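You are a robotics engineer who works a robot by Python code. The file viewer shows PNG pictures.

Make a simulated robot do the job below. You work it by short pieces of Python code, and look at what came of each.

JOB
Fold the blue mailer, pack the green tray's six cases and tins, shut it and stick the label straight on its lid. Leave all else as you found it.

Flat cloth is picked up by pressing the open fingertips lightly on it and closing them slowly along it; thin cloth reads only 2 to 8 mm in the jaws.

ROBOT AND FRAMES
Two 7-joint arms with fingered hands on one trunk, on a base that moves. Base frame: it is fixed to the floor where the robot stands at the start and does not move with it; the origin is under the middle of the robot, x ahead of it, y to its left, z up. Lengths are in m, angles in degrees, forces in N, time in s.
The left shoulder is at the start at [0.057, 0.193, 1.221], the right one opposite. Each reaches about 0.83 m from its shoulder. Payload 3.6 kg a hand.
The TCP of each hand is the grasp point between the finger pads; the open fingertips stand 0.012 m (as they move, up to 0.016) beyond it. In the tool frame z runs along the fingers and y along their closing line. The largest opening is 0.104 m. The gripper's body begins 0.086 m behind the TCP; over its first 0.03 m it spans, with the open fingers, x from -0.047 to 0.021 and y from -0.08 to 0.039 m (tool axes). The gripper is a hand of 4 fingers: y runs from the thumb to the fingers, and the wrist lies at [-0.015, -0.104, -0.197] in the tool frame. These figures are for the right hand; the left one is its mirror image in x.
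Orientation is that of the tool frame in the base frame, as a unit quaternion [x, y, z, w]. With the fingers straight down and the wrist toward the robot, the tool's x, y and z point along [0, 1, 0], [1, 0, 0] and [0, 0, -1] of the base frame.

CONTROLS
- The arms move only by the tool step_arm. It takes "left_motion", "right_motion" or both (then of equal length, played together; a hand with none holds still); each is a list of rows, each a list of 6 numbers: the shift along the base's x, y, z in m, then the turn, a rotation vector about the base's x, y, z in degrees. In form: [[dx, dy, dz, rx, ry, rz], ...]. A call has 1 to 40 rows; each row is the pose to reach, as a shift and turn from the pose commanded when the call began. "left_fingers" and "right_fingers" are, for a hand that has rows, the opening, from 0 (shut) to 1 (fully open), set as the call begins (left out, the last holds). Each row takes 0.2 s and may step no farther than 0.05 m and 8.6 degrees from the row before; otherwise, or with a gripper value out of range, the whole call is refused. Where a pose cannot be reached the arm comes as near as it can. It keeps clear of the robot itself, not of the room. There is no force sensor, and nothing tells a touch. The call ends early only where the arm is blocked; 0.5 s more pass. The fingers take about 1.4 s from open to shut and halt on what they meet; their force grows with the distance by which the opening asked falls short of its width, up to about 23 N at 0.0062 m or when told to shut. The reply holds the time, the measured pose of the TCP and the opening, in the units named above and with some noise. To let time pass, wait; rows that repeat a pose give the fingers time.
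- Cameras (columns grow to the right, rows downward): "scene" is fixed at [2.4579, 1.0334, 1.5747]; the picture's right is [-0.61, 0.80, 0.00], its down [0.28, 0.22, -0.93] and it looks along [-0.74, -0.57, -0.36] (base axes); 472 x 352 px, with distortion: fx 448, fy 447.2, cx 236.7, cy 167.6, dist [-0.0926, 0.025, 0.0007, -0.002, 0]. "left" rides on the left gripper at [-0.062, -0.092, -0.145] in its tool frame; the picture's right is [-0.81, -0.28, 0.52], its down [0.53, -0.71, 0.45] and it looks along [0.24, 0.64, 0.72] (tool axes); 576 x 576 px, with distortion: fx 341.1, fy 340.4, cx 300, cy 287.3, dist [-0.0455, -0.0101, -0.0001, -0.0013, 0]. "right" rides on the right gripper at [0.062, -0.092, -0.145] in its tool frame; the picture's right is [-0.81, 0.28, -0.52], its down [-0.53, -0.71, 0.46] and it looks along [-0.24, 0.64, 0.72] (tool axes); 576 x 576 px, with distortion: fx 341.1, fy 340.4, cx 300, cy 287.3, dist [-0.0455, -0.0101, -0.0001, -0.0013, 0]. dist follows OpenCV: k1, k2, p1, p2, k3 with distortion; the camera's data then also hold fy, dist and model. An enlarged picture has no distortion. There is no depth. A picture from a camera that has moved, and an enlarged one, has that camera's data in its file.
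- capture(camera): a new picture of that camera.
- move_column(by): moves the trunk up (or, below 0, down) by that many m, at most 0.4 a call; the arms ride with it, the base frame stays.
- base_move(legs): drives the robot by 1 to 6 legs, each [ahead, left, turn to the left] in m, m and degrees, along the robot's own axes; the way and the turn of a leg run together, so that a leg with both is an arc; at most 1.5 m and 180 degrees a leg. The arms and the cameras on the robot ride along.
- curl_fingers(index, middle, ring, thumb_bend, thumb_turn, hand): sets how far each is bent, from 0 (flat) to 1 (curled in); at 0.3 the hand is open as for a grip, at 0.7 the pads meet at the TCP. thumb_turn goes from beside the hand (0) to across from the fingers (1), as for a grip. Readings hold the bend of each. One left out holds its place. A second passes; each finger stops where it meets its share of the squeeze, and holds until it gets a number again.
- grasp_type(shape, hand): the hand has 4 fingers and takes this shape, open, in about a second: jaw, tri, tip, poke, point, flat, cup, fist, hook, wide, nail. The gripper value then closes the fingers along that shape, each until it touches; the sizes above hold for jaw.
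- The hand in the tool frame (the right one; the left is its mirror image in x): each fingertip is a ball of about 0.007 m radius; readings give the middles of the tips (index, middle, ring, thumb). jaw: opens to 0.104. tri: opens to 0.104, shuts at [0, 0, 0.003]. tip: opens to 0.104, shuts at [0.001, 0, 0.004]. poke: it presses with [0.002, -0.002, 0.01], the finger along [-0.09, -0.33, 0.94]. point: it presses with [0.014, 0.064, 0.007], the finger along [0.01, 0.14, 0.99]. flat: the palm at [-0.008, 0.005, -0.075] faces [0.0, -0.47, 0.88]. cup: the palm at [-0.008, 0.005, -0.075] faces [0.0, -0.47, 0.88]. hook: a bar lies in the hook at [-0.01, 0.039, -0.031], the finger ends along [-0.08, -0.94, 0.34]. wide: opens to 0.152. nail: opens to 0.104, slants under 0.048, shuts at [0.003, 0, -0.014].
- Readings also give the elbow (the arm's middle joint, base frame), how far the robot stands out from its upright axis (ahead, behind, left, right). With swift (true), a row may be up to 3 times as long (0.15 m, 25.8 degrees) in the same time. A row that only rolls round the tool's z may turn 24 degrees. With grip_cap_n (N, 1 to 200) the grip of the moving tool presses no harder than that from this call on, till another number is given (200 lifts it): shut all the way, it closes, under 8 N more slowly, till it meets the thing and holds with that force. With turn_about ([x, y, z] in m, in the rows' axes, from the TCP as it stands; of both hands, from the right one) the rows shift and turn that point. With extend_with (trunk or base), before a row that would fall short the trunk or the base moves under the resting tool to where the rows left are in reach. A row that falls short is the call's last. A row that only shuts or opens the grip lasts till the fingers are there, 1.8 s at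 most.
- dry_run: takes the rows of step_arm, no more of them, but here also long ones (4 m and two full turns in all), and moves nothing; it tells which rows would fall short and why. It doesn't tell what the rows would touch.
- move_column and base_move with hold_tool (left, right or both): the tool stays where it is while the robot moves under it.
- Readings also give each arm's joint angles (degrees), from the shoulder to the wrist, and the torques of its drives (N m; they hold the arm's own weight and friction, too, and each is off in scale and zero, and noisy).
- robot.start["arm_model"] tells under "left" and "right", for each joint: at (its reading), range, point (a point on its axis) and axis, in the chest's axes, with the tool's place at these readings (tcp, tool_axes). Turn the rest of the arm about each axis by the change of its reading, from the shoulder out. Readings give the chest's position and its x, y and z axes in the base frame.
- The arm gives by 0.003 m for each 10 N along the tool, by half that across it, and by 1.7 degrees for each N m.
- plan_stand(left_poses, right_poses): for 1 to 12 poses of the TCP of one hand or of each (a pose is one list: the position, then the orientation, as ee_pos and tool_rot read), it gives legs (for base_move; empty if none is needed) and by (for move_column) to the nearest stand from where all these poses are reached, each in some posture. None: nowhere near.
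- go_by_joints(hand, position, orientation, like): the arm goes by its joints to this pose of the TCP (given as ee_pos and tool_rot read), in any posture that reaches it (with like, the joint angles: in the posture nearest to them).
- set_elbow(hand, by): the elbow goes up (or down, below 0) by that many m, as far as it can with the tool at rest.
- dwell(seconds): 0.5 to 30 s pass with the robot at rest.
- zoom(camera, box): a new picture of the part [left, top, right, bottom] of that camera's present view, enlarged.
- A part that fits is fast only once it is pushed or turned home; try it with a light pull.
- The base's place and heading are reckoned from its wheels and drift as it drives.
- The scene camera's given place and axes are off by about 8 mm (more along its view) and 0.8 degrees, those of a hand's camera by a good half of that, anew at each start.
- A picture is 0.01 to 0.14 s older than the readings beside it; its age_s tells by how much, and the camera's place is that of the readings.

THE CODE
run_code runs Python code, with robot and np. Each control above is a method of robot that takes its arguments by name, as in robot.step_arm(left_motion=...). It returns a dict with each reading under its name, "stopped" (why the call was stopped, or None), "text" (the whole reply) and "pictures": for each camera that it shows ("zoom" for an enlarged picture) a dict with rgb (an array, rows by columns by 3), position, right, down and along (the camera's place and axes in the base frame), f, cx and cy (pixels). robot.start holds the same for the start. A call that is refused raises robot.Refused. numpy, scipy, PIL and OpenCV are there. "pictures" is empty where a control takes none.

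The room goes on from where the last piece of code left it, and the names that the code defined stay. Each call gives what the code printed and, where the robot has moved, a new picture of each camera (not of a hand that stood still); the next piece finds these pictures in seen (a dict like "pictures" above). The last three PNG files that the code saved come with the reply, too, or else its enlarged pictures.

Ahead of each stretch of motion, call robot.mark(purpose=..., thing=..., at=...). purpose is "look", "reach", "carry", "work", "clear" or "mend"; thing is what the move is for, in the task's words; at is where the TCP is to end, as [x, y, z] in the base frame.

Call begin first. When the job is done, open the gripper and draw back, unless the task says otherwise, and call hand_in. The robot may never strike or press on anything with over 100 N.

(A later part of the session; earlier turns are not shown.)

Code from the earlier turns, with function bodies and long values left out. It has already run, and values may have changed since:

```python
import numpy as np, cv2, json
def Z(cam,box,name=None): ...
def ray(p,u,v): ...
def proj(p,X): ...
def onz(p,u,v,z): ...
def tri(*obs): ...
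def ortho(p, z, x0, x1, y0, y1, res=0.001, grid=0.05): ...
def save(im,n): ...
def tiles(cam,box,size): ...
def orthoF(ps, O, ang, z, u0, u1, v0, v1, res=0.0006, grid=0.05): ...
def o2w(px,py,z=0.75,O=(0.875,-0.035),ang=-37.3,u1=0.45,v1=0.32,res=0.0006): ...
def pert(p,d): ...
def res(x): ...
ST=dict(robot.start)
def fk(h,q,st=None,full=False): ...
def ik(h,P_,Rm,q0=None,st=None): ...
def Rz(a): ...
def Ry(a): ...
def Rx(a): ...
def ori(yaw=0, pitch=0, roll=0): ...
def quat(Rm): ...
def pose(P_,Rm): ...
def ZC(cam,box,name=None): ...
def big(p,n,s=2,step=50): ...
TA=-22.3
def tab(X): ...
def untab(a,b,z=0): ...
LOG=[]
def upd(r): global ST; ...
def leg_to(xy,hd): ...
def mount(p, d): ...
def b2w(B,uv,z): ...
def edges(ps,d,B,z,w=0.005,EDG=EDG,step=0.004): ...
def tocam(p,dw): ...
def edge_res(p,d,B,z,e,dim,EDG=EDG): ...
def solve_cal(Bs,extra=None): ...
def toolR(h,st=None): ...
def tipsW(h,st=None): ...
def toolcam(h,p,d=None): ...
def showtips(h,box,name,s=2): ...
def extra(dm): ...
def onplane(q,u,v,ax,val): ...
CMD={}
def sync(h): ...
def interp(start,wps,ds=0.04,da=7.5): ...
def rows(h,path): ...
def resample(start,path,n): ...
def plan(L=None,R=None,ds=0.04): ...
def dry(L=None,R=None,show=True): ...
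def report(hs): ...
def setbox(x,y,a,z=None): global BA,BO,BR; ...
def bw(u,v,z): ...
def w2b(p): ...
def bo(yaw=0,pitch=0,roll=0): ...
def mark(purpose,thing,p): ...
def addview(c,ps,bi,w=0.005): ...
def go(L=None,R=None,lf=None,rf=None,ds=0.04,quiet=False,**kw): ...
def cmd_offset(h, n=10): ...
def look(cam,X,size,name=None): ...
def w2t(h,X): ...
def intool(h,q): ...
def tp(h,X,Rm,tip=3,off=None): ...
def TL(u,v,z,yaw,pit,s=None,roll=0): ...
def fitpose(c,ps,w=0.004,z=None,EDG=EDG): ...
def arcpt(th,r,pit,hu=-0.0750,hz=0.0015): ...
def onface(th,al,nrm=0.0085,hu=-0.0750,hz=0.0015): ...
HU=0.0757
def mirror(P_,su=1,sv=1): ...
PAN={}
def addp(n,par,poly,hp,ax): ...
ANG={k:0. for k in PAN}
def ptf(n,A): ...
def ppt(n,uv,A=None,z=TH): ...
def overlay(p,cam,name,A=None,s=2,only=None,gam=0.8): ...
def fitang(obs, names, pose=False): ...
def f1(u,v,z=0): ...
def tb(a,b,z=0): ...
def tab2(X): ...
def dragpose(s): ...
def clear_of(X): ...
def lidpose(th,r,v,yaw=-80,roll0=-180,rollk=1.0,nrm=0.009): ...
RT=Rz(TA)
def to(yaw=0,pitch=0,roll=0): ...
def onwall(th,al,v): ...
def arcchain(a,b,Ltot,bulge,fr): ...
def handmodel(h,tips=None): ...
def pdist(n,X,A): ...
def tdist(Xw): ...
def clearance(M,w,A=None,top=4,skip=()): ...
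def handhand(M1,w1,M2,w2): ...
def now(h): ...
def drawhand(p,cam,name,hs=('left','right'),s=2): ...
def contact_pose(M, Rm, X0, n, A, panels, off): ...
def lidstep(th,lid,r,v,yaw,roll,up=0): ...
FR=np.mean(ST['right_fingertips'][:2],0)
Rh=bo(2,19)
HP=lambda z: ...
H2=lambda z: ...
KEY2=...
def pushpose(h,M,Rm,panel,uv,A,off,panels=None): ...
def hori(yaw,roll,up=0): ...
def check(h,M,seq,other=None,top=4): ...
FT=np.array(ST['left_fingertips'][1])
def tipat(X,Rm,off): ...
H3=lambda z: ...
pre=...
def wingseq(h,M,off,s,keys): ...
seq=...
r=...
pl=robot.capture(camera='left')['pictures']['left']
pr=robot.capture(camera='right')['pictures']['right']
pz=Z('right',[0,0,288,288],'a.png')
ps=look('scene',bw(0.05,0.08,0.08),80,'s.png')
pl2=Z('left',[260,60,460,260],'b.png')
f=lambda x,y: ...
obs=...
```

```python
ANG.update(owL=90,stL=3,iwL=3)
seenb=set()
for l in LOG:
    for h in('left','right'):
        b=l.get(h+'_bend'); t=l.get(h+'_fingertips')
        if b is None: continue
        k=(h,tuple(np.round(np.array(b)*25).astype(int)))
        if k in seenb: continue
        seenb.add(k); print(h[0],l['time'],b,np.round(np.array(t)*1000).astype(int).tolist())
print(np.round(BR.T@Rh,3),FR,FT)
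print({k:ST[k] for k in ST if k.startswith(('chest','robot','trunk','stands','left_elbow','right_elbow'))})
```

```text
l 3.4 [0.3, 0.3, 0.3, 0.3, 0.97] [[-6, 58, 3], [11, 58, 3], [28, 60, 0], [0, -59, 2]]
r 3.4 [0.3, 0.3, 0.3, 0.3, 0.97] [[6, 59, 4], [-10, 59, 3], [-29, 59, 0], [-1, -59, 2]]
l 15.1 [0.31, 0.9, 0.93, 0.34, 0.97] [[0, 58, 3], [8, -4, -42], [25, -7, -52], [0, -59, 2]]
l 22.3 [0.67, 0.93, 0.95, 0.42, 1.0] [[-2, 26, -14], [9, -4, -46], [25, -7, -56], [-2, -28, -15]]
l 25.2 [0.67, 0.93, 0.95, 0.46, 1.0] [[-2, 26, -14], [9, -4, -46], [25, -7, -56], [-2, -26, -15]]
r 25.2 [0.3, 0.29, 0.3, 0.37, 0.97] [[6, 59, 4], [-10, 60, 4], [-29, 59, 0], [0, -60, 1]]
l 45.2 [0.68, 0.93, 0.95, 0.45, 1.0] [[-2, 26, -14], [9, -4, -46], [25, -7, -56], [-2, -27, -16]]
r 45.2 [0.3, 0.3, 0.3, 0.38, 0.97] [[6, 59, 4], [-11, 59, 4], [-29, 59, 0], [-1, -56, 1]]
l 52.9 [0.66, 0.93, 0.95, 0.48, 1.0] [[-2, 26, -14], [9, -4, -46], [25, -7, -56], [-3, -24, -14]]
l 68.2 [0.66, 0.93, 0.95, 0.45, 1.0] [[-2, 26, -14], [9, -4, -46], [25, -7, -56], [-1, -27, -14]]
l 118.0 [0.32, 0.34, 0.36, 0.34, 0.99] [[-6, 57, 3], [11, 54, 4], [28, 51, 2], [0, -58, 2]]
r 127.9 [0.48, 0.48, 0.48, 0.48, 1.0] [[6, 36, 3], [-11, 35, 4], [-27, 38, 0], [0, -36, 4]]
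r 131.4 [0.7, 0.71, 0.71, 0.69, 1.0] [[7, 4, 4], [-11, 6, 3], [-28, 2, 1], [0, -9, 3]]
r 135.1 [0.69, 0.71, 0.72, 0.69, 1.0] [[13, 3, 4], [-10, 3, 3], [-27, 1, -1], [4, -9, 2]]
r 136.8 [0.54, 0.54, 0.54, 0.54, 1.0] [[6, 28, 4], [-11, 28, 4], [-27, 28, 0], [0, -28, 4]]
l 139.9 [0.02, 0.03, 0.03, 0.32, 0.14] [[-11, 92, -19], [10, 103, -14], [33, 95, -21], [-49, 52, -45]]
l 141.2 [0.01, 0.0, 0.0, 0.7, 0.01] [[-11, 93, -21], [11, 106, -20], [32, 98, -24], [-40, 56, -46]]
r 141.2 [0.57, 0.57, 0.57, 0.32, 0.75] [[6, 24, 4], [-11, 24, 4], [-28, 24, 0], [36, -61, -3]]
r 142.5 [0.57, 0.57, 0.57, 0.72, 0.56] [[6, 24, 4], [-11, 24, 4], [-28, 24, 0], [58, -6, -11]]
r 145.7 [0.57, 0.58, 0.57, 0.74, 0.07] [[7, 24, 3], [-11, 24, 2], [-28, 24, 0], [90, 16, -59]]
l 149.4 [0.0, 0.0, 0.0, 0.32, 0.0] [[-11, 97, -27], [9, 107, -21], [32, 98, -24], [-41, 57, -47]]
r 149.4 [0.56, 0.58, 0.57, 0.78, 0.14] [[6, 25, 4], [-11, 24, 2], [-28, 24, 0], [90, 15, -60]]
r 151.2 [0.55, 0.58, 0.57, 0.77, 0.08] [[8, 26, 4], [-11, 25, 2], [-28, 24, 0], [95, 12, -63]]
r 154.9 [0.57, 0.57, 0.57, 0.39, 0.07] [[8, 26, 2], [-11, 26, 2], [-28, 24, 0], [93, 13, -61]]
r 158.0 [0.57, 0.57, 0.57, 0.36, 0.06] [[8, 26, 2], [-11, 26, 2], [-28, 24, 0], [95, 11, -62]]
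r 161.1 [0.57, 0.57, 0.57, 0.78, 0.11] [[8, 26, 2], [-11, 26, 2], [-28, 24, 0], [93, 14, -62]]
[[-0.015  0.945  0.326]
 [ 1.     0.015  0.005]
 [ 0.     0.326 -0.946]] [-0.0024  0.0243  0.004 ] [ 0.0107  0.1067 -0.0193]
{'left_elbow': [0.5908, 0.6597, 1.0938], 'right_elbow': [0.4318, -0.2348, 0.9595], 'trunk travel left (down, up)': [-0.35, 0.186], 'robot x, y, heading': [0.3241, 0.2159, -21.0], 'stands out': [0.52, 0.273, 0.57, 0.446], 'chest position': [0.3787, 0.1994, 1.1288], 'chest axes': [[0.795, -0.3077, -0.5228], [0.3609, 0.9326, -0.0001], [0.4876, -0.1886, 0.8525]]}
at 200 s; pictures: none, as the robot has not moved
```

```python
print(KEY2, np.round(tab2(bw(0,0,0)),3))
for s_ in(1,-1):
    sh=fk('left' if s_>0 else 'right',ST[('left' if s_>0 else 'right')+'_joint angles'],full=True)[2][1]; print('shoulder',np.round(tab2(sh),3),np.round(w2b(sh),3))
print('elbow model',np.round(fk('left',ST['left_joint angles'],full=True)[2][3],3),ST['left_elbow'])
def armclear(h,q,A,top=3,st=None):
    P_=fk(h,q,st,full=True)[2]; out=[]
    X=np.r_[P_[3]+(P_[5]-P_[3])*np.linspace(0,1,10)[:,None],P_[1]+(P_[3]-P_[1])*np.linspace(0,1,8)[:,None]]; rr=np.r_[np.linspace(0.06,0.05,10),np.full(8,0.06)]
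    for n in PAN: d=pdist(n,w2b(X),A)-rr; out.append((round(float(d.min())*1000),n,int(np.argmin(d))))
    return sorted(out)[:top],np.round(w2b(P_[3]),3),np.round(w2b(P_[5]),3)
ML=handmodel('left')
A=dict(ANG,back=90,lid=0,owL=50,efL=62,ebL=62,front=41)
for vt in(-0.18,-0.16):
  for yaw in(-92,-100):
    for up in(-10,-20):
        Rm=hori(yaw,-90,up)
        w=pushpose('left',ML,Rm,'back',(HU+0.05,vt),A,FT,['back','lid','ebR'])
        q,e,an=ik('left',w[0],w[1],ST['left_joint angles'])
        print(vt,yaw,up,np.round(q).astype(int),round(e,1),np.round(w2b(w[0]+w[1]@FT),3),clearance(ML,w,A,4),armclear('left',q,A))
print(np.round(BR.T@hori(-90,-90,0),2))
```

```text
[(75, 0, 0.06, 0.082, -100, -97, 0), (90, 0, 0.06, 0.075, -100, -88, 0), (105, 0, 0.06, 0.07, -100, -78, 0), (120, 0, 0.062, 0.07, -99, -66, -2), (132, 0, 0.064, 0.07, -97, -55, -5), (143, 0, 0.066, 0.07, -95, -45, -8), (152, -8, 0.068, 0.07, -94, -38, -10), (161, -22, 0.068, 0.07, -93, -31, -11)] [0.202 0.434 0.   ]
shoulder [-0.199  0.554  0.378] [-0.222  0.355  0.378]
shoulder [-0.192  0.169  0.378] [-0.47   0.06   0.378]
elbow model [0.592 0.658 1.092] [0.5908, 0.6597, 1.0938]
-0.18 -92 -10 [ 68  24 -41  61 125 -58   0] 0.0 [ 0.091 -0.18   0.051] [(0.1, 'lid', 'thumb0'), (2.6, 'ebR', 'indexT'), (3.5, 'back', 'thumb0'), (6.1, 'dfR', 'thumb5')] ([(-56, 'iwL', 4), (-32, 'dfL', 5), (0, 'stL', 5)], array([-0.004,  0.316,  0.157]), array([0.158, 0.084, 0.094]))
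-0.18 -92 -20 [ 74  29 -48  68 119 -53  17] 0.0 [ 0.091 -0.18   0.051] [(0.1, 'lid', 'thumb0'), (3.4, 'ebR', 'indexT'), (6.0, 'dfR', 'thumb5'), (16.0, 'back', 'palm')] ([(-35, 'dfL', 5), (-26, 'iwL', 4), (2, 'lid', 7)], array([0.019, 0.324, 0.181]), array([0.158, 0.073, 0.14 ]))
-0.18 -100 -10 [ 75  19 -39  46 123 -72  -5] 0.0 [ 0.087 -0.18   0.051] [(0.1, 'ebR', 'indexT'), (10.9, 'dfR', 'thumbT'), (11.0, 'lid', 'thumb3'), (17.2, 'back', 'thumb0')] ([(-42, 'iwL', 3), (-41, 'dfL', 4), (8, 'lid', 6)], array([0.003, 0.279, 0.174]), array([0.19 , 0.073, 0.094]))
-0.18 -100 -20 [ 78  24 -47  56 120 -67   9] 0.0 [ 0.087 -0.18   0.051] [(0.2, 'ebR', 'indexT'), (9.0, 'dfR', 'thumb6'), (9.1, 'lid', 'thumb3'), (25.4, 'back', 'palm')] ([(-35, 'dfL', 4), (-18, 'iwL', 3), (10, 'lid', 6)], array([0.021, 0.292, 0.191]), array([0.188, 0.061, 0.14 ]))
-0.16 -92 -10 [ 66  28 -41  65 126 -57   1] 0.0 [ 0.091 -0.16   0.051] [(0.1, 'lid', 'thumb0'), (2.6, 'ebR', 'indexT'), (3.5, 'back', 'thumb0'), (8.3, 'dfR', 'thumbT')] ([(-41, 'iwL', 4), (-19, 'dfL', 6), (1, 'stL', 6)], array([-0.002,  0.338,  0.156]), array([0.158, 0.104, 0.094]))
-0.16 -92 -20 [ 72  32 -48  72 120 -53  17] 0.0 [ 0.091 -0.16   0.051] [(0.1, 'lid', 'thumb0'), (2.8, 'ebR', 'indexT'), (6.3, 'dfR', 'thumb6'), (16.0, 'back', 'palm')] ([(-23, 'iwL', 4), (-22, 'dfL', 5), (13, 'lid', 7)], array([0.021, 0.345, 0.181]), array([0.158, 0.093, 0.14 ]))
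-0.16 -100 -10 [ 72  23 -40  52 125 -71  -4] 0.0 [ 0.087 -0.16   0.051] [(0.1, 'ebR', 'indexT'), (11.0, 'dfR', 'thumbT'), (11.0, 'lid', 'thumb6'), (17.2, 'back', 'thumb0')] ([(-40, 'iwL', 3), (-22, 'dfL', 4), (14, 'stL', 5)], array([0.006, 0.303, 0.17 ]), array([0.19 , 0.093, 0.094]))
-0.16 -100 -20 [ 76  28 -47  60 121 -66  10] 0.0 [ 0.087 -0.16   0.051] [(0.1, 'ebR', 'indexT'), (9.7, 'dfR', 'thumb6'), (9.9, 'lid', 'thumb3'), (22.1, 'back', 'ring7')] ([(-18, 'dfL', 4), (-14, 'iwL', 3), (23, 'lid', 6)], array([0.025, 0.314, 0.189]), array([0.189, 0.081, 0.14 ]))
[[ 0.    0.47 -0.88]
 [ 0.   -0.88 -0.47]
 [-1.    0.   -0.  ]]
at 200 s; pictures: none, as the robot has not moved
```

```python
import copy
def follow(h,wps,q=None,st=None,start=None):
    q=np.array(ST[h+'_joint angles'] if q is None else q,float); cur=start or CMD[h]; out=[]
    for w in wps:
        for p in interp(cur,[w],0.03,7): q,e,an=ik(h,p[0],p[1],q,st)
        cur=w; out.append((q.copy(),e,an))
    return out
def shifted(db,da=0,dth=0):
    st={k:ST[k] for k in('chest axes','chest position')}; o=np.r_[ST['robot x, y, heading'][:2],0]; R_=Rz(dth)
    st['chest position']=o+R_@(np.array(st['chest position'])-o)+RT@np.array([da,db,0]); st['chest axes']=(R_@np.array(st['chest axes']).T).T
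    return st
A0=dict(ANG,back=59,lid=-1.5,owL=50,stL=0,iwL=0,efL=62,ebL=62,front=41)
def behind(th,v,yaw,roll,up,al=0.052):
    A=dict(A0,back=th,lid=0)
    return pushpose('left',ML,hori(yaw,roll,up),'back',(HU+al,v),A,FT,['back','lid','dfL','dfR','ebR']),A
LP=[(tipat(bw(0.0,0.185,0.05),hori(-90,0,-5),FT),A0),(tipat(bw(0.07,0.20,0.05),hori(-92,-30,-8),FT),A0),(tipat(bw(0.15,0.175,0.045),hori(-96,-80,-10),FT),A0),
    behind(60,0.08,-100,-110,-10),behind(75,0.04,-100,-100,-10),behind(86,-0.02,-99,-92,-12),behind(88,-0.10,-98,-90,-14),behind(88,-0.175,-97,-90,-15)]
for db,dth in((0,0),(0.1,0),(0.1,-10)):
    st=shifted(db,0,dth); print('stand',db,dth)
    for (w,A),(q,e,an) in zip(LP,follow('left',[w for w,_ in LP],st=st)):
        print(np.round(q).astype(int),round(e,1),np.round(w2b(w[0]+w[1]@FT),3),clearance(ML,w,A,3) if db==0 else '',armclear('left',q,A,2,st)[:2])
```

```text
stand 0 0
[ 32  96 -67 121  49  27  -2] 0.0 [0.    0.185 0.05 ] [(10.1, 'owL', 'middleT'), (10.1, 'stL', 'middleT'), (11.5, 'iwL', 'middleT')] ([(172, 'iwL', 9), (230, 'stL', 9)], array([-0.012,  0.588,  0.385]))
[ 22  93 -45 101   2  44  76] 0.0 [0.07 0.2  0.05] [(21.7, 'iwL', 'middleT'), (21.8, 'stL', 'middleT'), (22.9, 'owL', 'middleT')] ([(186, 'iwL', 9), (233, 'dfL', 9)], array([-0.006,  0.582,  0.369]))
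[ 52  67 -47  63 -22  85 144] 0.0 [0.15  0.175 0.045] [(35.4, 'dfL', 'indexT'), (36.1, 'table', 'ringT'), (59.6, 'owL', 'indexT')] ([(200, 'iwL', 6), (216, 'dfL', 9)], array([0.008, 0.525, 0.252]))
[ 61  58 -58  64 -14  82 170] 0.0 [0.116 0.08  0.039] [(0.1, 'dfL', 'thumb6'), (0.2, 'back', 'indexT'), (2.7, 'lid', 'indexT')] ([(123, 'iwL', 6), (132, 'dfL', 9)], array([0.02 , 0.479, 0.222]))
[ 63  57 -58  71 -19  74 166] 0.0 [0.102 0.04  0.048] [(0.1, 'back', 'indexT'), (2.4, 'lid', 'indexT'), (4.9, 'dfL', 'thumb3')] ([(90, 'iwL', 7), (107, 'dfL', 8)], array([0.024, 0.471, 0.223]))
[ 68  53 -60  75 -26  63 168] 0.0 [ 0.092 -0.02   0.053] [(0.1, 'back', 'indexT'), (2.2, 'lid', 'indexT'), (10.5, 'dfL', 'thumb1')] ([(47, 'iwL', 7), (68, 'dfL', 8)], array([0.033, 0.446, 0.22 ]))
[ 81  44 -72  70 -26  56 170] 0.0 [ 0.09  -0.1    0.053] [(0.1, 'back', 'indexT'), (2.0, 'lid', 'indexT'), (11.3, 'dfR', 'indexT')] ([(15, 'iwL', 5), (22, 'dfL', 6)], array([0.05 , 0.384, 0.225]))
[ 89  32 -80  58 -21  53 170] 0.0 [ 0.09  -0.175  0.053] [(0.1, 'ebR', 'indexT'), (4.4, 'lid', 'thumb3'), (6.3, 'dfR', 'thumb6')] ([(-18, 'dfL', 4), (10, 'iwL', 4)], array([0.051, 0.312, 0.232]))
stand 0.1 0
[ 56  86 -90 133 100  18 -57] 0.0 [0.    0.185 0.05 ]  ([(172, 'iwL', 9), (230, 'stL', 9)], array([0.059, 0.653, 0.329]))
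[ 75  88 -96 117  -2  23  80] 0.0 [0.07 0.2  0.05]  ([(186, 'iwL', 9), (233, 'dfL', 9)], array([0.063, 0.652, 0.346]))
[ 84  72 -97  85  -2  62 133] 0.0 [0.15  0.175 0.045]  ([(215, 'iwL', 9), (216, 'dfL', 9)], array([0.102, 0.59 , 0.3  ]))
[ 84  58 -98  80   9  63 154] 0.0 [0.116 0.08  0.039]  ([(132, 'dfL', 9), (140, 'iwL', 8)], array([0.118, 0.525, 0.26 ]))
[ 87  55 -98  84   5  54 151] 0.0 [0.102 0.04  0.048]  ([(105, 'iwL', 8), (108, 'dfL', 9)], array([0.124, 0.507, 0.261]))
[ 92  48 -99  84   1  44 151] 0.0 [ 0.092 -0.02   0.053]  ([(66, 'iwL', 8), (74, 'dfL', 9)], array([0.132, 0.468, 0.262]))
[  96   36 -100   75    0   40  156] 0.0 [ 0.09  -0.1    0.053]  ([(42, 'dfL', 7), (47, 'iwL', 6)], array([0.131, 0.398, 0.258]))
[  98   22 -100   59    1   41  161] 0.0 [ 0.09  -0.175  0.053]  ([(12, 'dfL', 5), (33, 'lid', 7)], array([0.111, 0.324, 0.254]))
stand 0.1 -10
[ 27  92 -74 134  90  34 -48] 0.0 [0.    0.185 0.05 ]  ([(172, 'iwL', 9), (230, 'stL', 9)], array([0.103, 0.593, 0.362]))
[ 19  99 -56 119  39  33  40] 0.0 [0.07 0.2  0.05]  ([(186, 'iwL', 9), (233, 'dfL', 9)], array([0.112, 0.581, 0.398]))
[ 24  80 -38  89  -4  63 131] 0.0 [0.15  0.175 0.045]  ([(215, 'iwL', 9), (216, 'dfL', 9)], array([0.101, 0.582, 0.306]))
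[ 41  65 -45  86  -8  63 164] 0.0 [0.116 0.08  0.039]  ([(132, 'dfL', 9), (141, 'iwL', 8)], array([0.097, 0.539, 0.232]))
[ 46  63 -46  90 -16  55 163] 0.0 [0.102 0.04  0.048]  ([(105, 'iwL', 8), (108, 'dfL', 9)], array([0.102, 0.523, 0.226]))
[ 56  58 -52  91 -27  46 169] 0.0 [ 0.092 -0.02   0.053]  ([(65, 'iwL', 8), (74, 'dfL', 9)], array([0.111, 0.488, 0.215]))
[ 76  50 -71  84 -23  38 170] 0.0 [ 0.09  -0.1    0.053]  ([(43, 'dfL', 7), (45, 'iwL', 6)], array([0.131, 0.415, 0.224]))
[ 86  38 -81  71 -17  37 170] 0.0 [ 0.09  -0.175  0.053]  ([(21, 'dfL', 5), (38, 'lid', 7)], array([0.129, 0.34 , 0.231]))
at 200 s; pictures: none, as the robot has not moved
```

```python
t=dry(L=[w for w,_ in LP])
if t.startswith('every'):
    mark('reach','blue mailer back wall',LP[3][0][0])
    r=go(L=[w for w,_ in LP[:3]]+[(LP[3][0][0]+BR@np.array([0.006,0.01,0]),LP[3][0][1])])
    ANG.update(A0)
    pl=robot.capture(camera='left')['pictures']['left']
    pr=robot.capture(camera='right')['pictures']['right']
    overlay(pl,'left','l.png');overlay(pr,'right','r.png')
    look('scene',bw(0,0,0),130,'s.png')
```

```text
every row is in reach
left t 204.0 box [0.0799 0.1783 0.0857] err mm [ 3.3  1.  -0.1] deg [ 0.2 -0.1  0.4] open 0.0001 bend [0.0, 0.0, 0.01, 0.7, 0.0]
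   q [58.2, 56.6, -51.9, 61.6, -17.2, 84.3, 171.9] tau [7.72, 8.59, 4.87, 2.83, 0.63, 0.35, -0.06]
   tips [[-0.0134, 0.0938, -0.0218], [0.0111, 0.1054, -0.0197], [0.0328, 0.0973, -0.0241], [-0.0407, 0.0557, -0.0469]]
at 204 s; pictures: scene, left, l.png, r.png, s.png
```

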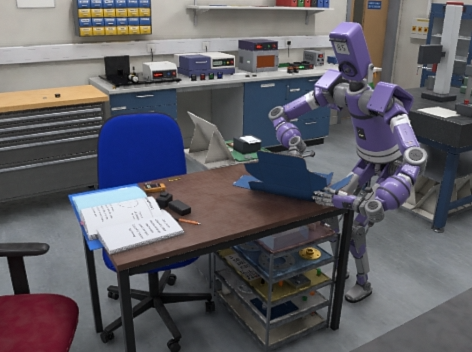

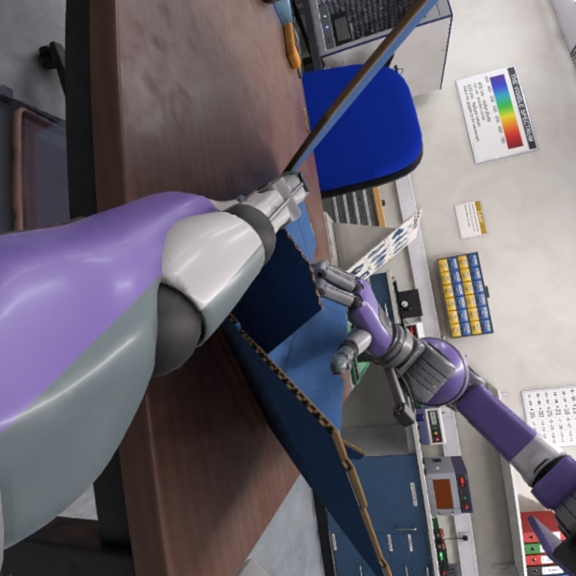

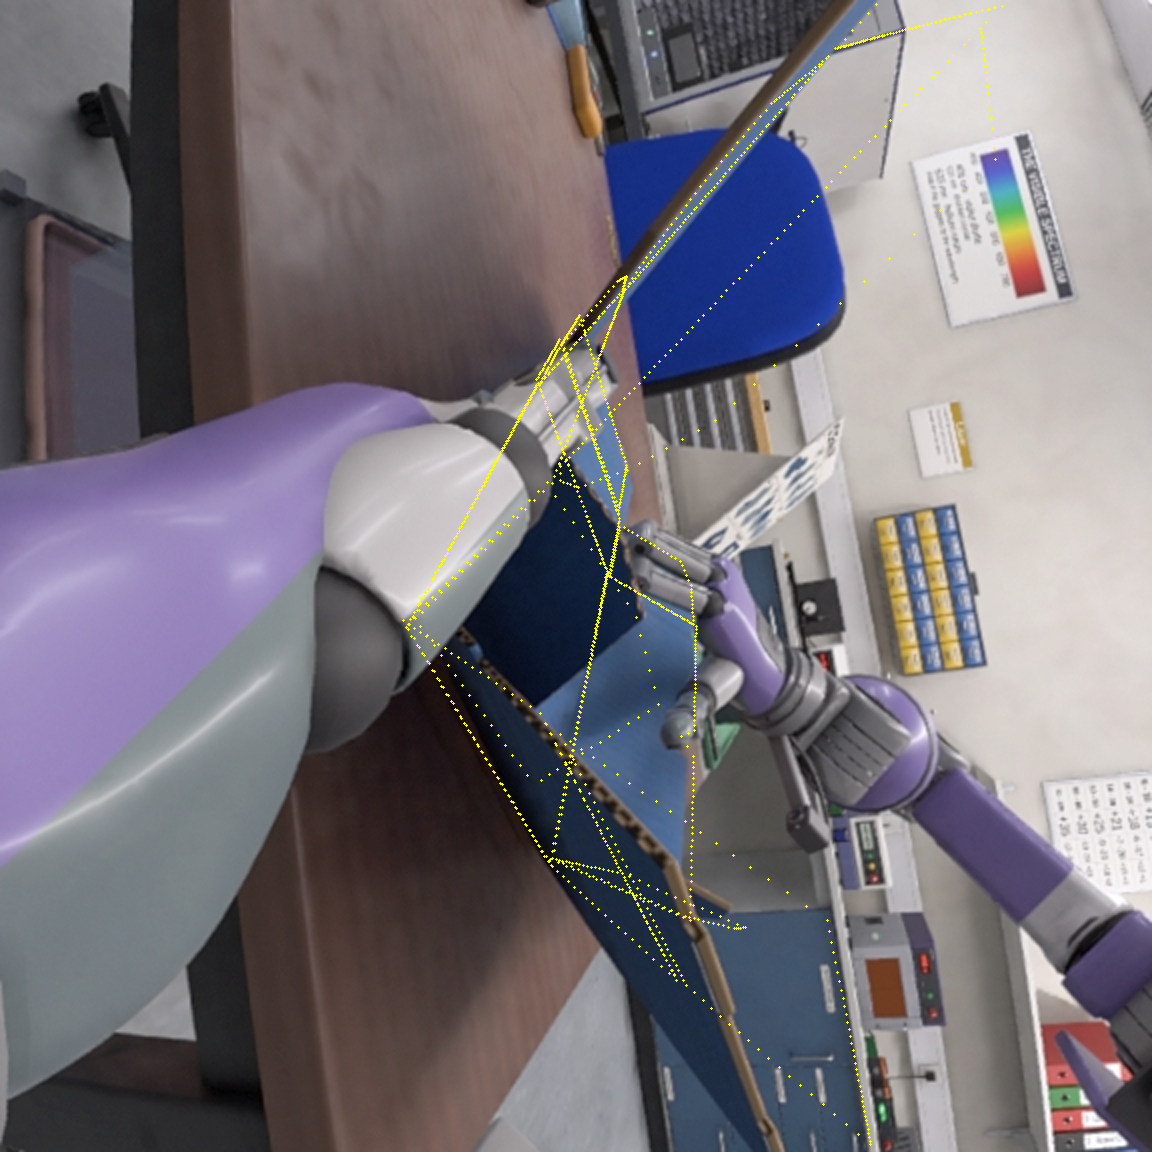

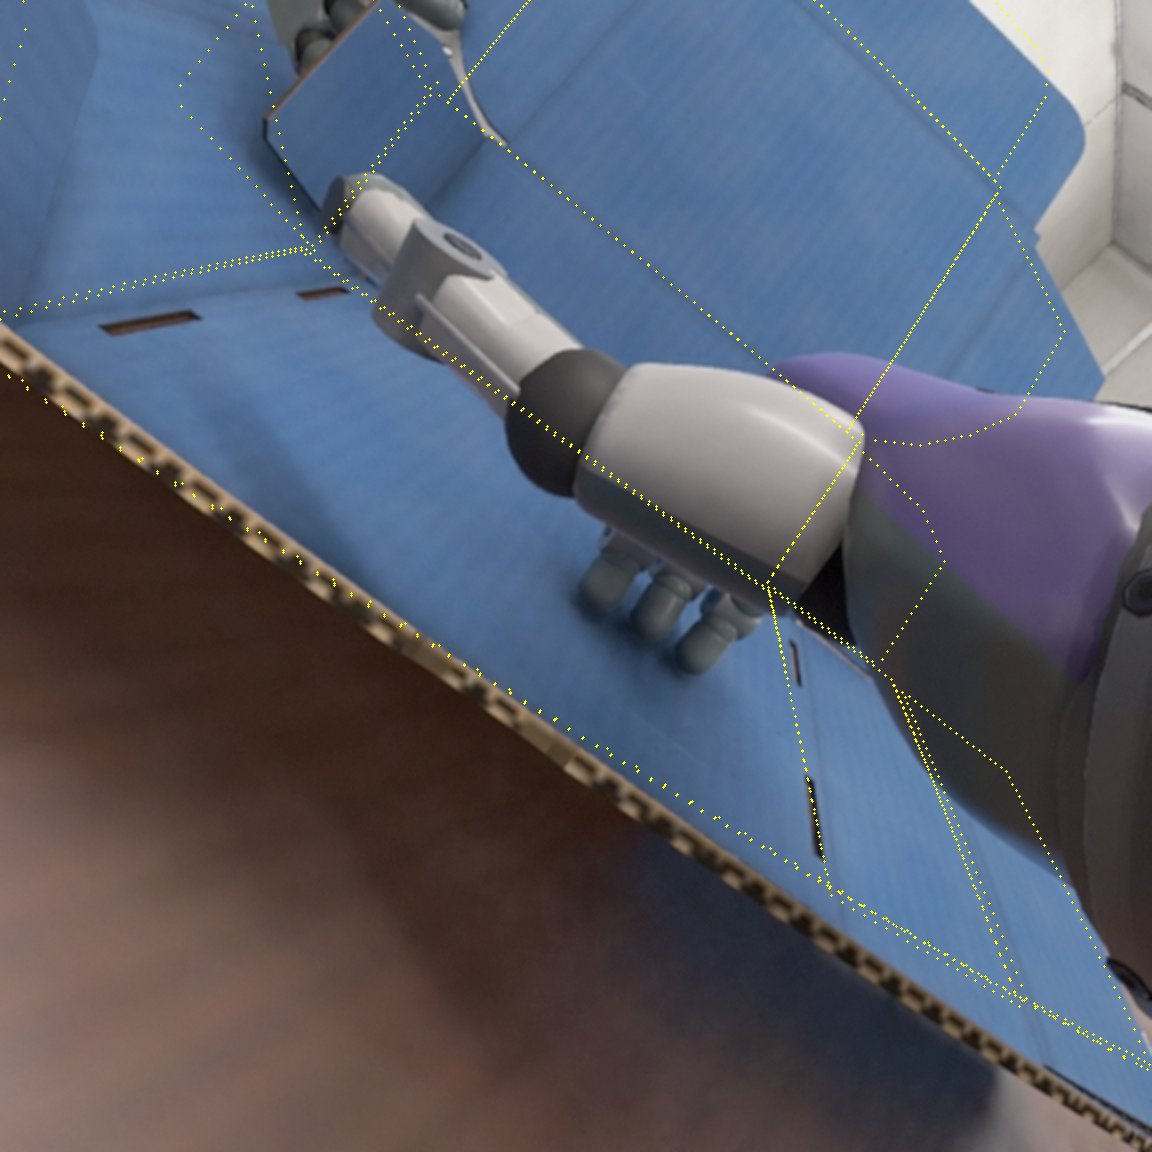

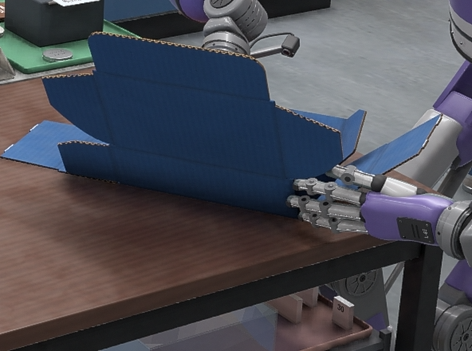

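```python
ps=look('scene',bw(0,0,0),130,'s.png')
obs=[(pr,'right','base',(-0.0406,0.112),f(150,322)),(pr,'right','base',(0.0406,0.112),f(324,294)),(pr,'right','base',(0.0406,-0.112),f(795,662)),(pr,'right','base',(-0.0406,-0.112),f(815,818)),
(pr,'right','lid',(0.3065,-0.1075),f(1038,235)),(pr,'right','dfR',(0.275,-0.1794),f(1105,380)),(pr,'right','lid',(0.157,0.1075),f(503,148)),
(pr,'right','ebL',(0.083,0.1878),f(268,122)),(pr,'right','efL',(-0.083,0.1878),f(97,50)),
(pl,'left','efL',(-0.1552,0.1153),f(730,908)),(pl,'left','iwL',(0.0712,0.2857),f(680,870)),(pl,'left','ebL',(0.14,0.1878),f(643,620)),(pl,'left','lid',(0.3065,0.1075),f(835,47)),
(ps,'scene','iwL',(-0.0712,0.2857),np.array([442,114]))]
ANG['owL']=33
fitang(obs,['back','lid','owL','front','efL','ebL'],pose=True)
print(tab2(BO),BA-TA)
overlay(pr,'right','r.png');overlay(pl,'left','l.png');overlay(ps,'scene','s.png')
print(clearance(handmodel('left'),now('left'),ANG,5))
```

```text
{'back': np.float64(52.0), 'lid': np.float64(4.2), 'owL': np.float64(39.0), 'front': np.float64(49.4), 'efL': np.float64(61.0), 'ebL': np.float64(63.1)} [-10.3 -13.7  -6.1] res [ -7.8   7.1  -3.    4.1   5.6  10.9   6.3  16.4   3.5   7.8   3.3   7.    0.1   6.9  -2.4  -7.3  -1.5   5.5 -16.7  -2.3   3.1   6.6   7.5  -1.8
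  40.  -35.5  -2.3  -4.6]
[0.2031 0.4166 0.    ] 35.09864946398749
[(-1.7, 'dfL', 'thumbT'), (3.6, 'ebL', 'indexT'), (4.7, 'back', 'indexT'), (10.3, 'table', 'ring6'), (12.4, 'lid', 'indexT')]
at 204 s; pictures: r.png, l.png, s.png
```

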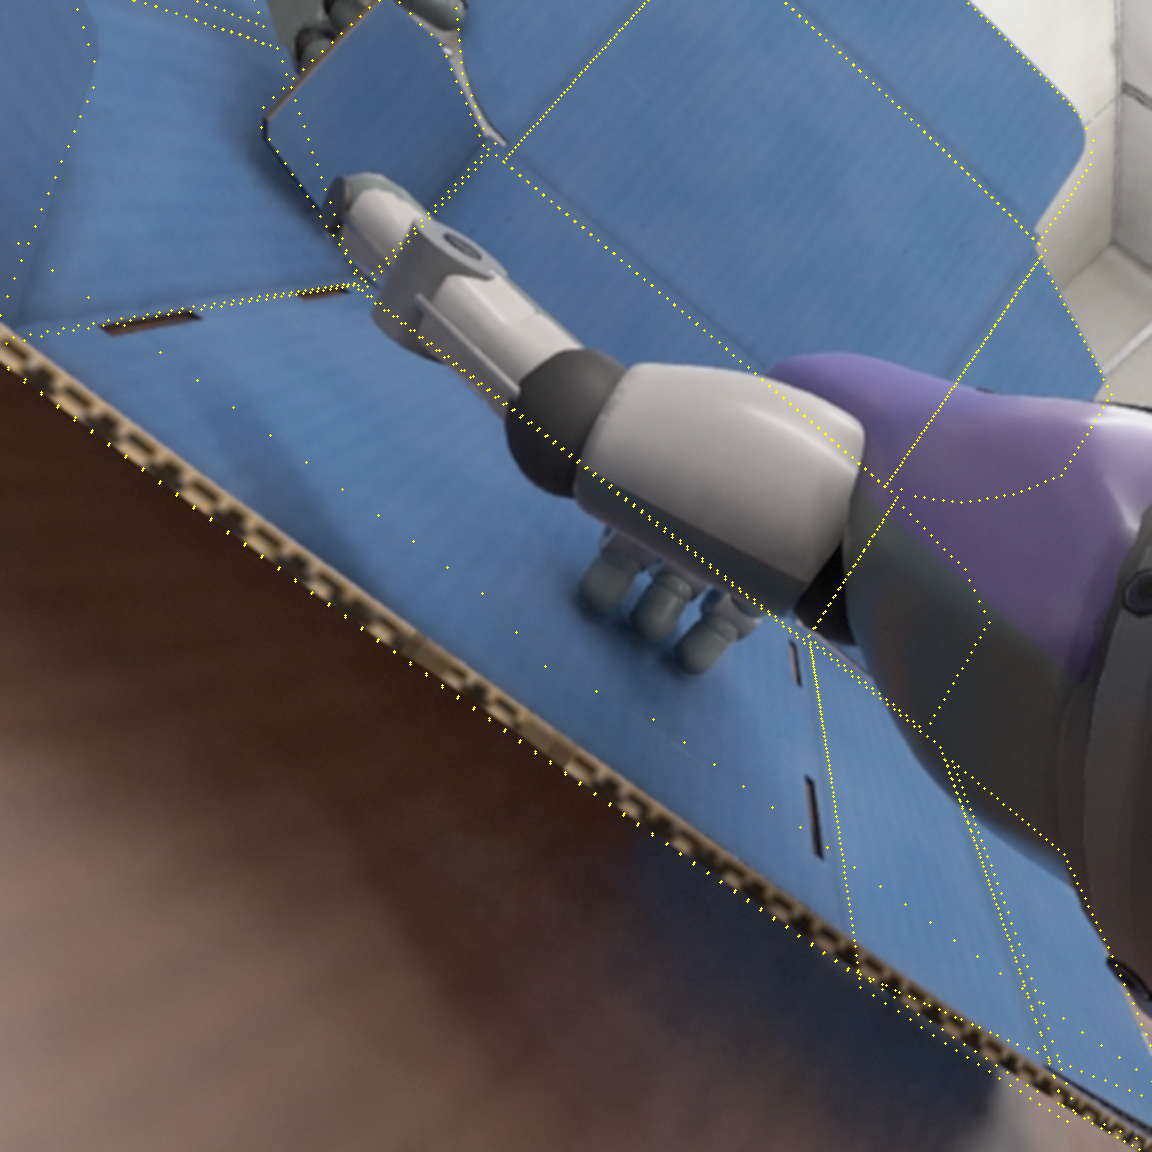

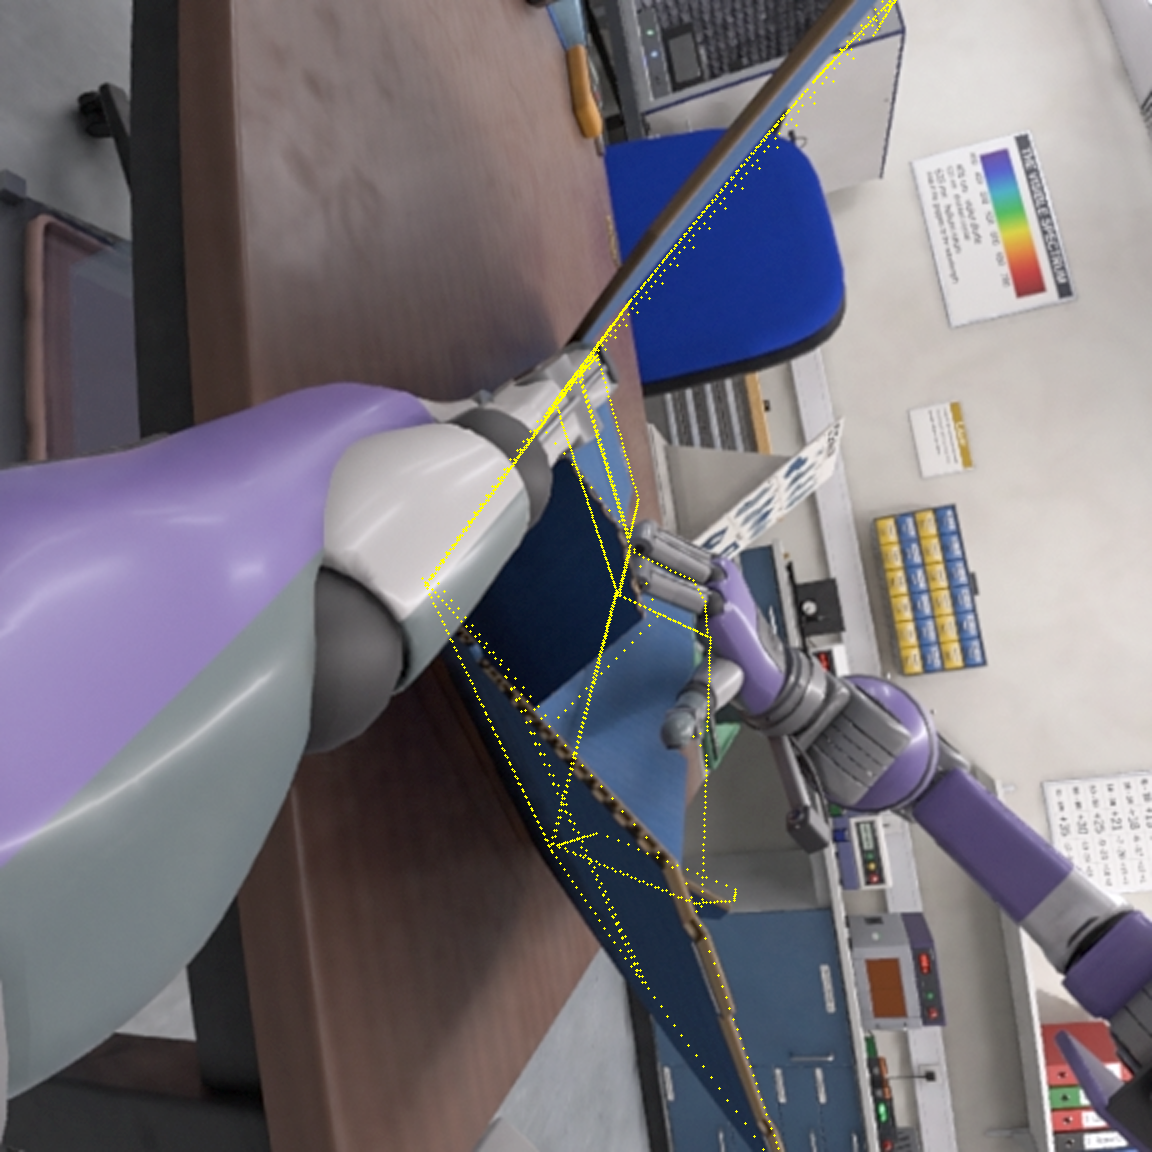

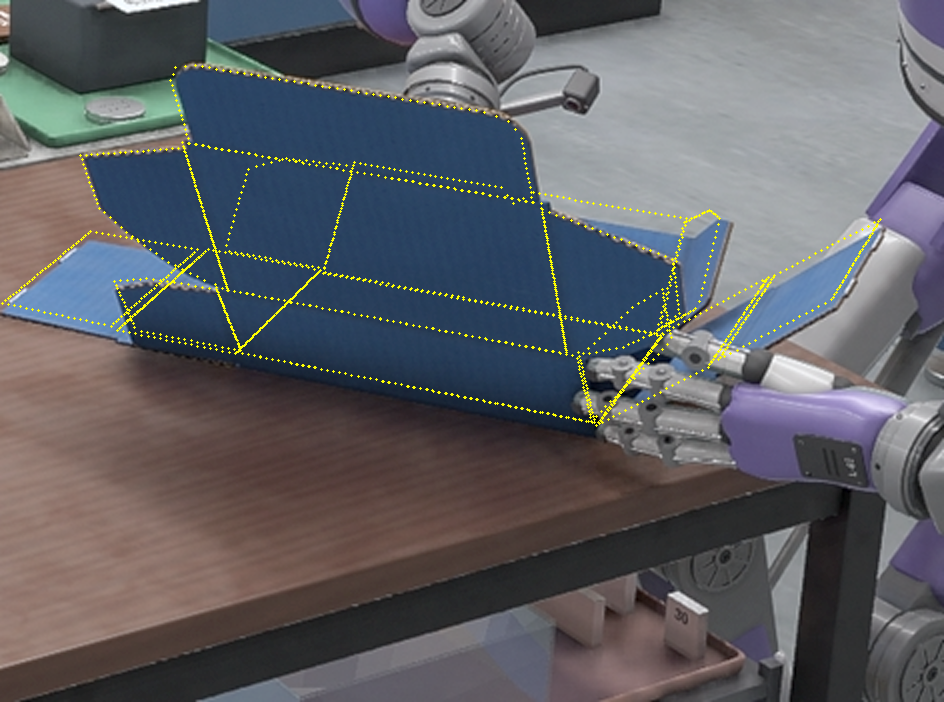

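```python
obs=[o for o in obs if not(o[1]=='left' and o[2]=='lid')]
fitang(obs,['back','lid','owL','front','efL','ebL'],pose=True)
print(tab2(BO),BA-TA)
overlay(pr,'right','r.png');overlay(pl,'left','l.png')
print(clearance(handmodel('left'),now('left'),ANG,5)); print(np.round(w2b(tipsW('left')),3),np.round(w2b(tipsW('right')),3))
p_=look('scene',tipsW('left')[3],45,'s.png')
```

```text
{'back': np.float64(56.9), 'lid': np.float64(-1.5), 'owL': np.float64(39.3), 'front': np.float64(51.3), 'efL': np.float64(57.8), 'ebL': np.float64(65.7)} [9.3 4.6 0. ] res [ -1.2  -1.2  -1.2  -1.2   0.4   0.7  -0.8  -0.2   0.7   1.9   0.7   0.5  -0.5  -0.9  -2.4  -2.6  -1.    4.4 -17.6  -5.4  -1.1  -0.4   6.1  -0.6
  -0.6  -2.3]
[0.2081 0.4257 0.    ] 35.14005839611821
[(-1.3, 'dfL', 'thumbT'), (-1.2, 'ebL', 'indexT'), (-0.1, 'back', 'indexT'), (8.5, 'lid', 'indexT'), (10.3, 'table', 'ring6')]
[[0.12  0.122 0.064]
 [0.114 0.116 0.038]
 [0.108 0.129 0.02 ]
 [0.136 0.162 0.096]] [[-0.02  -0.023  0.01 ]
 [-0.018 -0.04   0.011]
 [-0.017 -0.057  0.011]
 [-0.066  0.061  0.066]]
at 204 s; pictures: r.png, l.png, s.png
```

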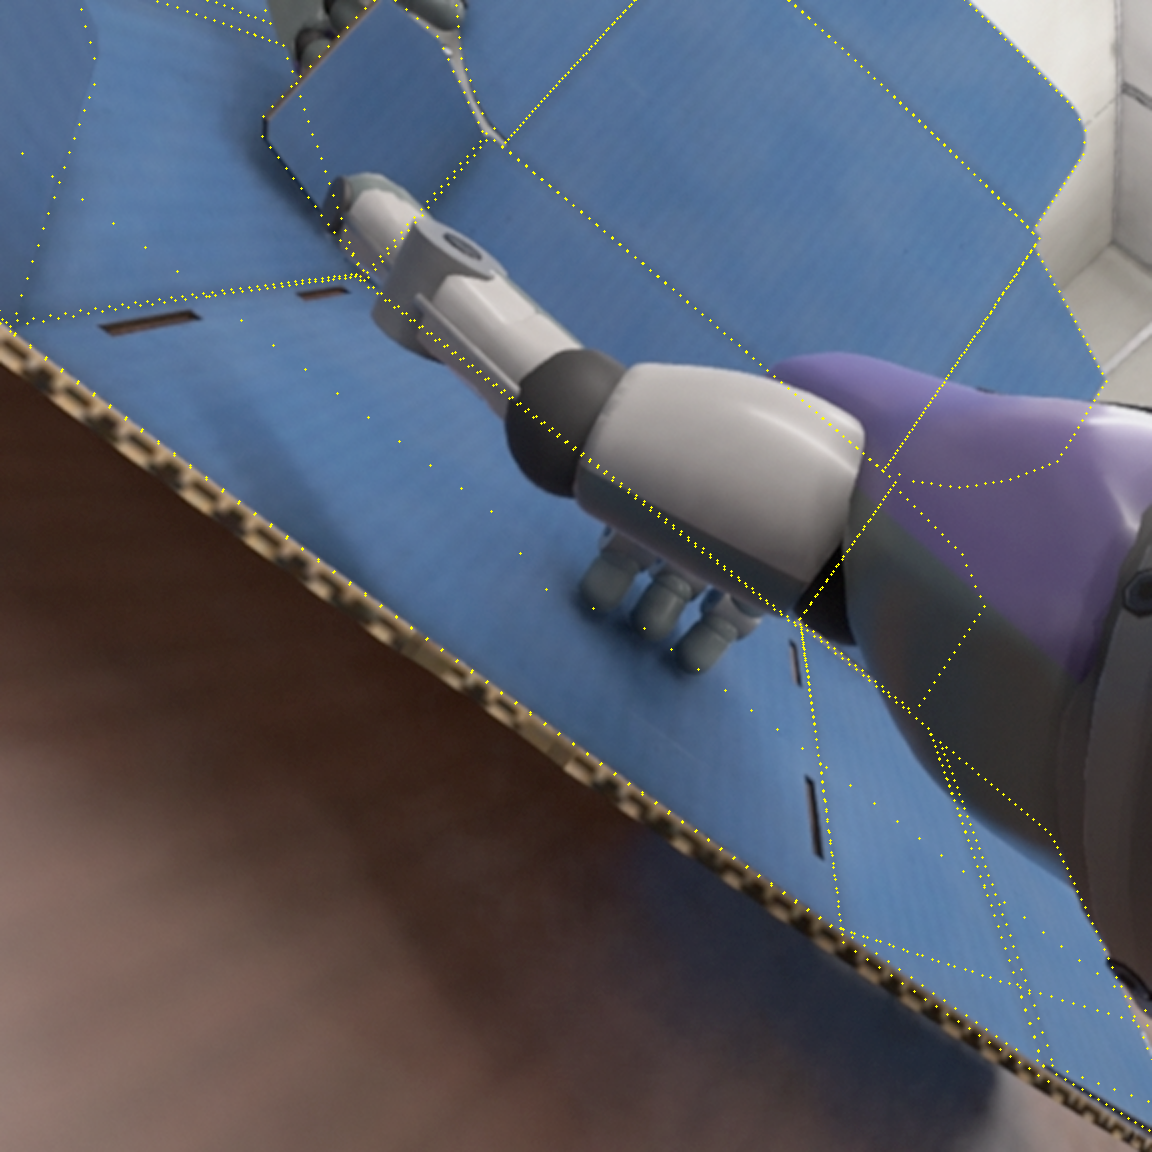

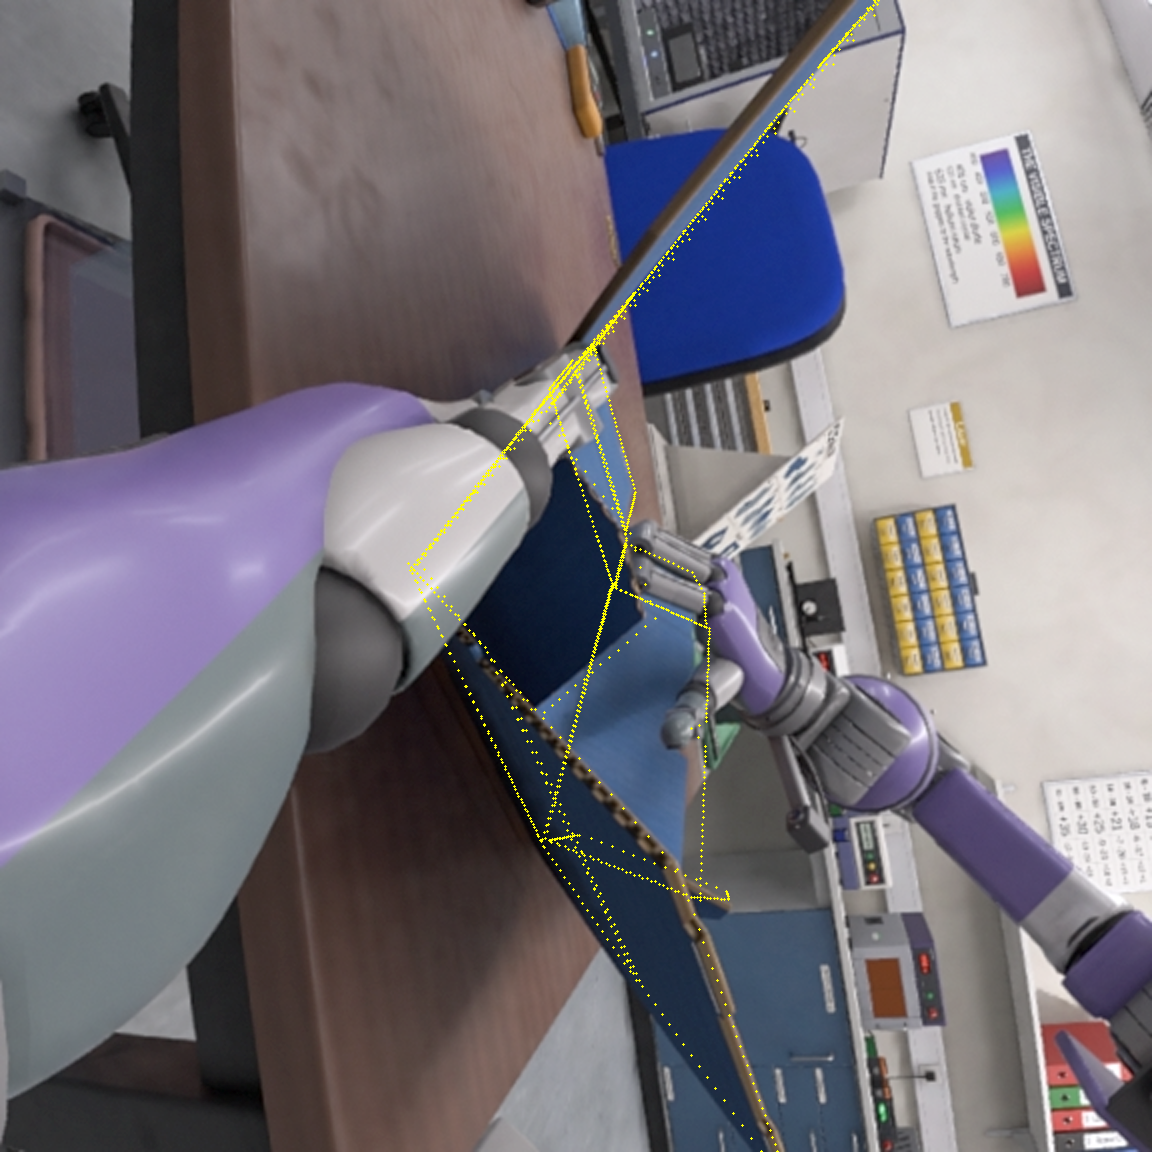

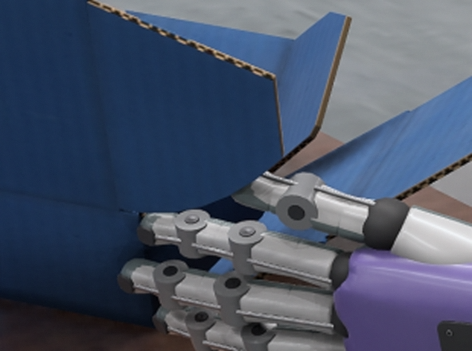

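```python
ANG.update(front=49,dfL=-3)
A0=dict(ANG); ML=handmodel('left')
c=CMD['left']
sh_=lambda w,d:(w[0]+BR@np.array(d),w[1])
LP=[(sh_(c,(0.002,0.022,0)),A0),(sh_(c,(0.024,0.02,0.003)),A0),(sh_(c,(0.022,-0.03,0.003)),A0),
    behind(72,0.04,-98,-102,-10),behind(86,-0.02,-98,-92,-12),behind(88,-0.10,-97,-90,-15),behind(88,-0.17,-96,-90,-17)]
for db,dth in((0,0),(0.08,0),(0.12,0)):
    st=shifted(db,0,dth); print('stand',db,dth)
    for (w,A),(q,e,an) in zip(LP,follow('left',[w for w,_ in LP],st=st)):
        print(np.round(q).astype(int),round(e,1),np.round(w2b(w[0]+w[1]@FT),3),clearance(ML,w,A,3) if db==0 else '',armclear('left',q,A,2,st)[:2])
t=dry(L=[w for w,_ in LP])
```

```text
stand 0 0
[ 58  58 -54  60 -15  87 170] 0.0 [0.113 0.134 0.039] [(10.5, 'table', 'ring6'), (13.5, 'dfL', 'indexT'), (14.7, 'ebL', 'middleT')] ([(132, 'iwL', 7), (180, 'dfL', 9)], array([-0.037,  0.495,  0.223]))
[ 65  56 -59  52 -14  91 170] 0.0 [0.135 0.132 0.042] [(7.2, 'dfL', 'thumbT'), (13.5, 'table', 'ring6'), (24.2, 'ebL', 'indexT')] ([(132, 'iwL', 6), (180, 'dfL', 9)], array([-0.023,  0.475,  0.224]))
[ 71  53 -67  54 -11  85 170] 0.0 [0.133 0.082 0.042] [(-3.3, 'dfL', 'thumb5'), (7.6, 'lid', 'indexT'), (9.8, 'back', 'indexT')] ([(95, 'iwL', 6), (133, 'dfL', 9)], array([-0.013,  0.455,  0.224]))
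[ 73  50 -68  59 -17  81 166] 0.0 [0.107 0.04  0.046] [(0.1, 'dfL', 'thumb3'), (1.4, 'back', 'indexT'), (2.1, 'lid', 'indexT')] ([(62, 'iwL', 6), (100, 'dfL', 8)], array([-0.006,  0.44 ,  0.224]))
[ 77  48 -69  66 -24  70 165] 0.0 [ 0.092 -0.02   0.053] [(0.1, 'back', 'indexT'), (0.8, 'lid', 'indexT'), (8.3, 'dfL', 'thumb1')] ([(28, 'iwL', 6), (60, 'dfL', 8)], array([0.002, 0.421, 0.227]))
[ 85  38 -75  62 -26  62 170] 0.0 [ 0.09  -0.1    0.053] [(0.1, 'back', 'indexT'), (0.6, 'lid', 'indexT'), (9.3, 'dfR', 'indexT')] ([(5, 'dfL', 6), (15, 'iwL', 5)], array([0.015, 0.363, 0.23 ]))
[ 93  28 -86  52 -19  58 170] 0.0 [ 0.09  -0.17   0.053] [(0.2, 'ebR', 'indexT'), (2.3, 'lid', 'thumb3'), (5.1, 'dfR', 'thumb6')] ([(-36, 'dfL', 5), (8, 'lid', 6)], array([0.02 , 0.297, 0.245]))
stand 0.08 0
[ 57  58 -57  76 -14  71 170] 0.0 [0.113 0.134 0.039]  ([(144, 'iwL', 9), (180, 'dfL', 9)], array([0.005, 0.564, 0.22 ]))
[ 63  57 -62  70 -12  74 170] 0.0 [0.135 0.132 0.042]  ([(152, 'iwL', 8), (180, 'dfL', 9)], array([0.017, 0.55 , 0.223]))
[ 70  53 -69  69 -10  69 170] 0.0 [0.133 0.082 0.042]  ([(115, 'iwL', 7), (133, 'dfL', 9)], array([0.031, 0.52 , 0.22 ]))
[ 74  48 -71  71 -17  67 168] 0.0 [0.107 0.04  0.046]  ([(79, 'iwL', 7), (103, 'dfL', 9)], array([0.039, 0.495, 0.217]))
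[ 79  43 -73  74 -24  57 168] 0.0 [ 0.092 -0.02   0.053]  ([(42, 'iwL', 7), (67, 'dfL', 8)], array([0.049, 0.462, 0.219]))
[ 89  32 -84  66 -21  51 170] 0.0 [ 0.09  -0.1    0.053]  ([(20, 'dfL', 7), (29, 'iwL', 5)], array([0.063, 0.392, 0.233]))
[ 96  20 -92  52 -15  50 170] 0.0 [ 0.09  -0.17   0.053]  ([(-19, 'dfL', 5), (19, 'lid', 7)], array([0.056, 0.318, 0.247]))
stand 0.12 0
[ 57  57 -59  81 -14  64 170] 0.0 [0.113 0.134 0.039]  ([(144, 'iwL', 9), (180, 'dfL', 9)], array([0.029, 0.59 , 0.215]))
[ 63  56 -63  76 -12  67 170] 0.0 [0.135 0.132 0.042]  ([(156, 'iwL', 9), (180, 'dfL', 9)], array([0.04 , 0.578, 0.219]))
[ 70  51 -70  74 -10  62 170] 0.0 [0.133 0.082 0.042]  ([(119, 'iwL', 8), (133, 'dfL', 9)], array([0.054, 0.545, 0.214]))
[ 74  46 -72  74 -17  60 168] 0.0 [0.107 0.04  0.046]  ([(85, 'iwL', 8), (103, 'dfL', 9)], array([0.062, 0.515, 0.211]))
[ 80  40 -76  76 -25  52 169] 0.0 [ 0.092 -0.02   0.053]  ([(48, 'iwL', 7), (68, 'dfL', 9)], array([0.073, 0.477, 0.215]))
[ 91  28 -87  66 -20  46 170] 0.0 [ 0.09  -0.1    0.053]  ([(26, 'dfL', 7), (36, 'iwL', 5)], array([0.083, 0.401, 0.233]))
[ 96  14 -94  49 -13  47 170] 0.0 [ 0.09  -0.17   0.053]  ([(-13, 'dfL', 5), (22, 'lid', 7)], array([0.069, 0.324, 0.247]))
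every row is in reach
at 204 s; pictures: scene
```

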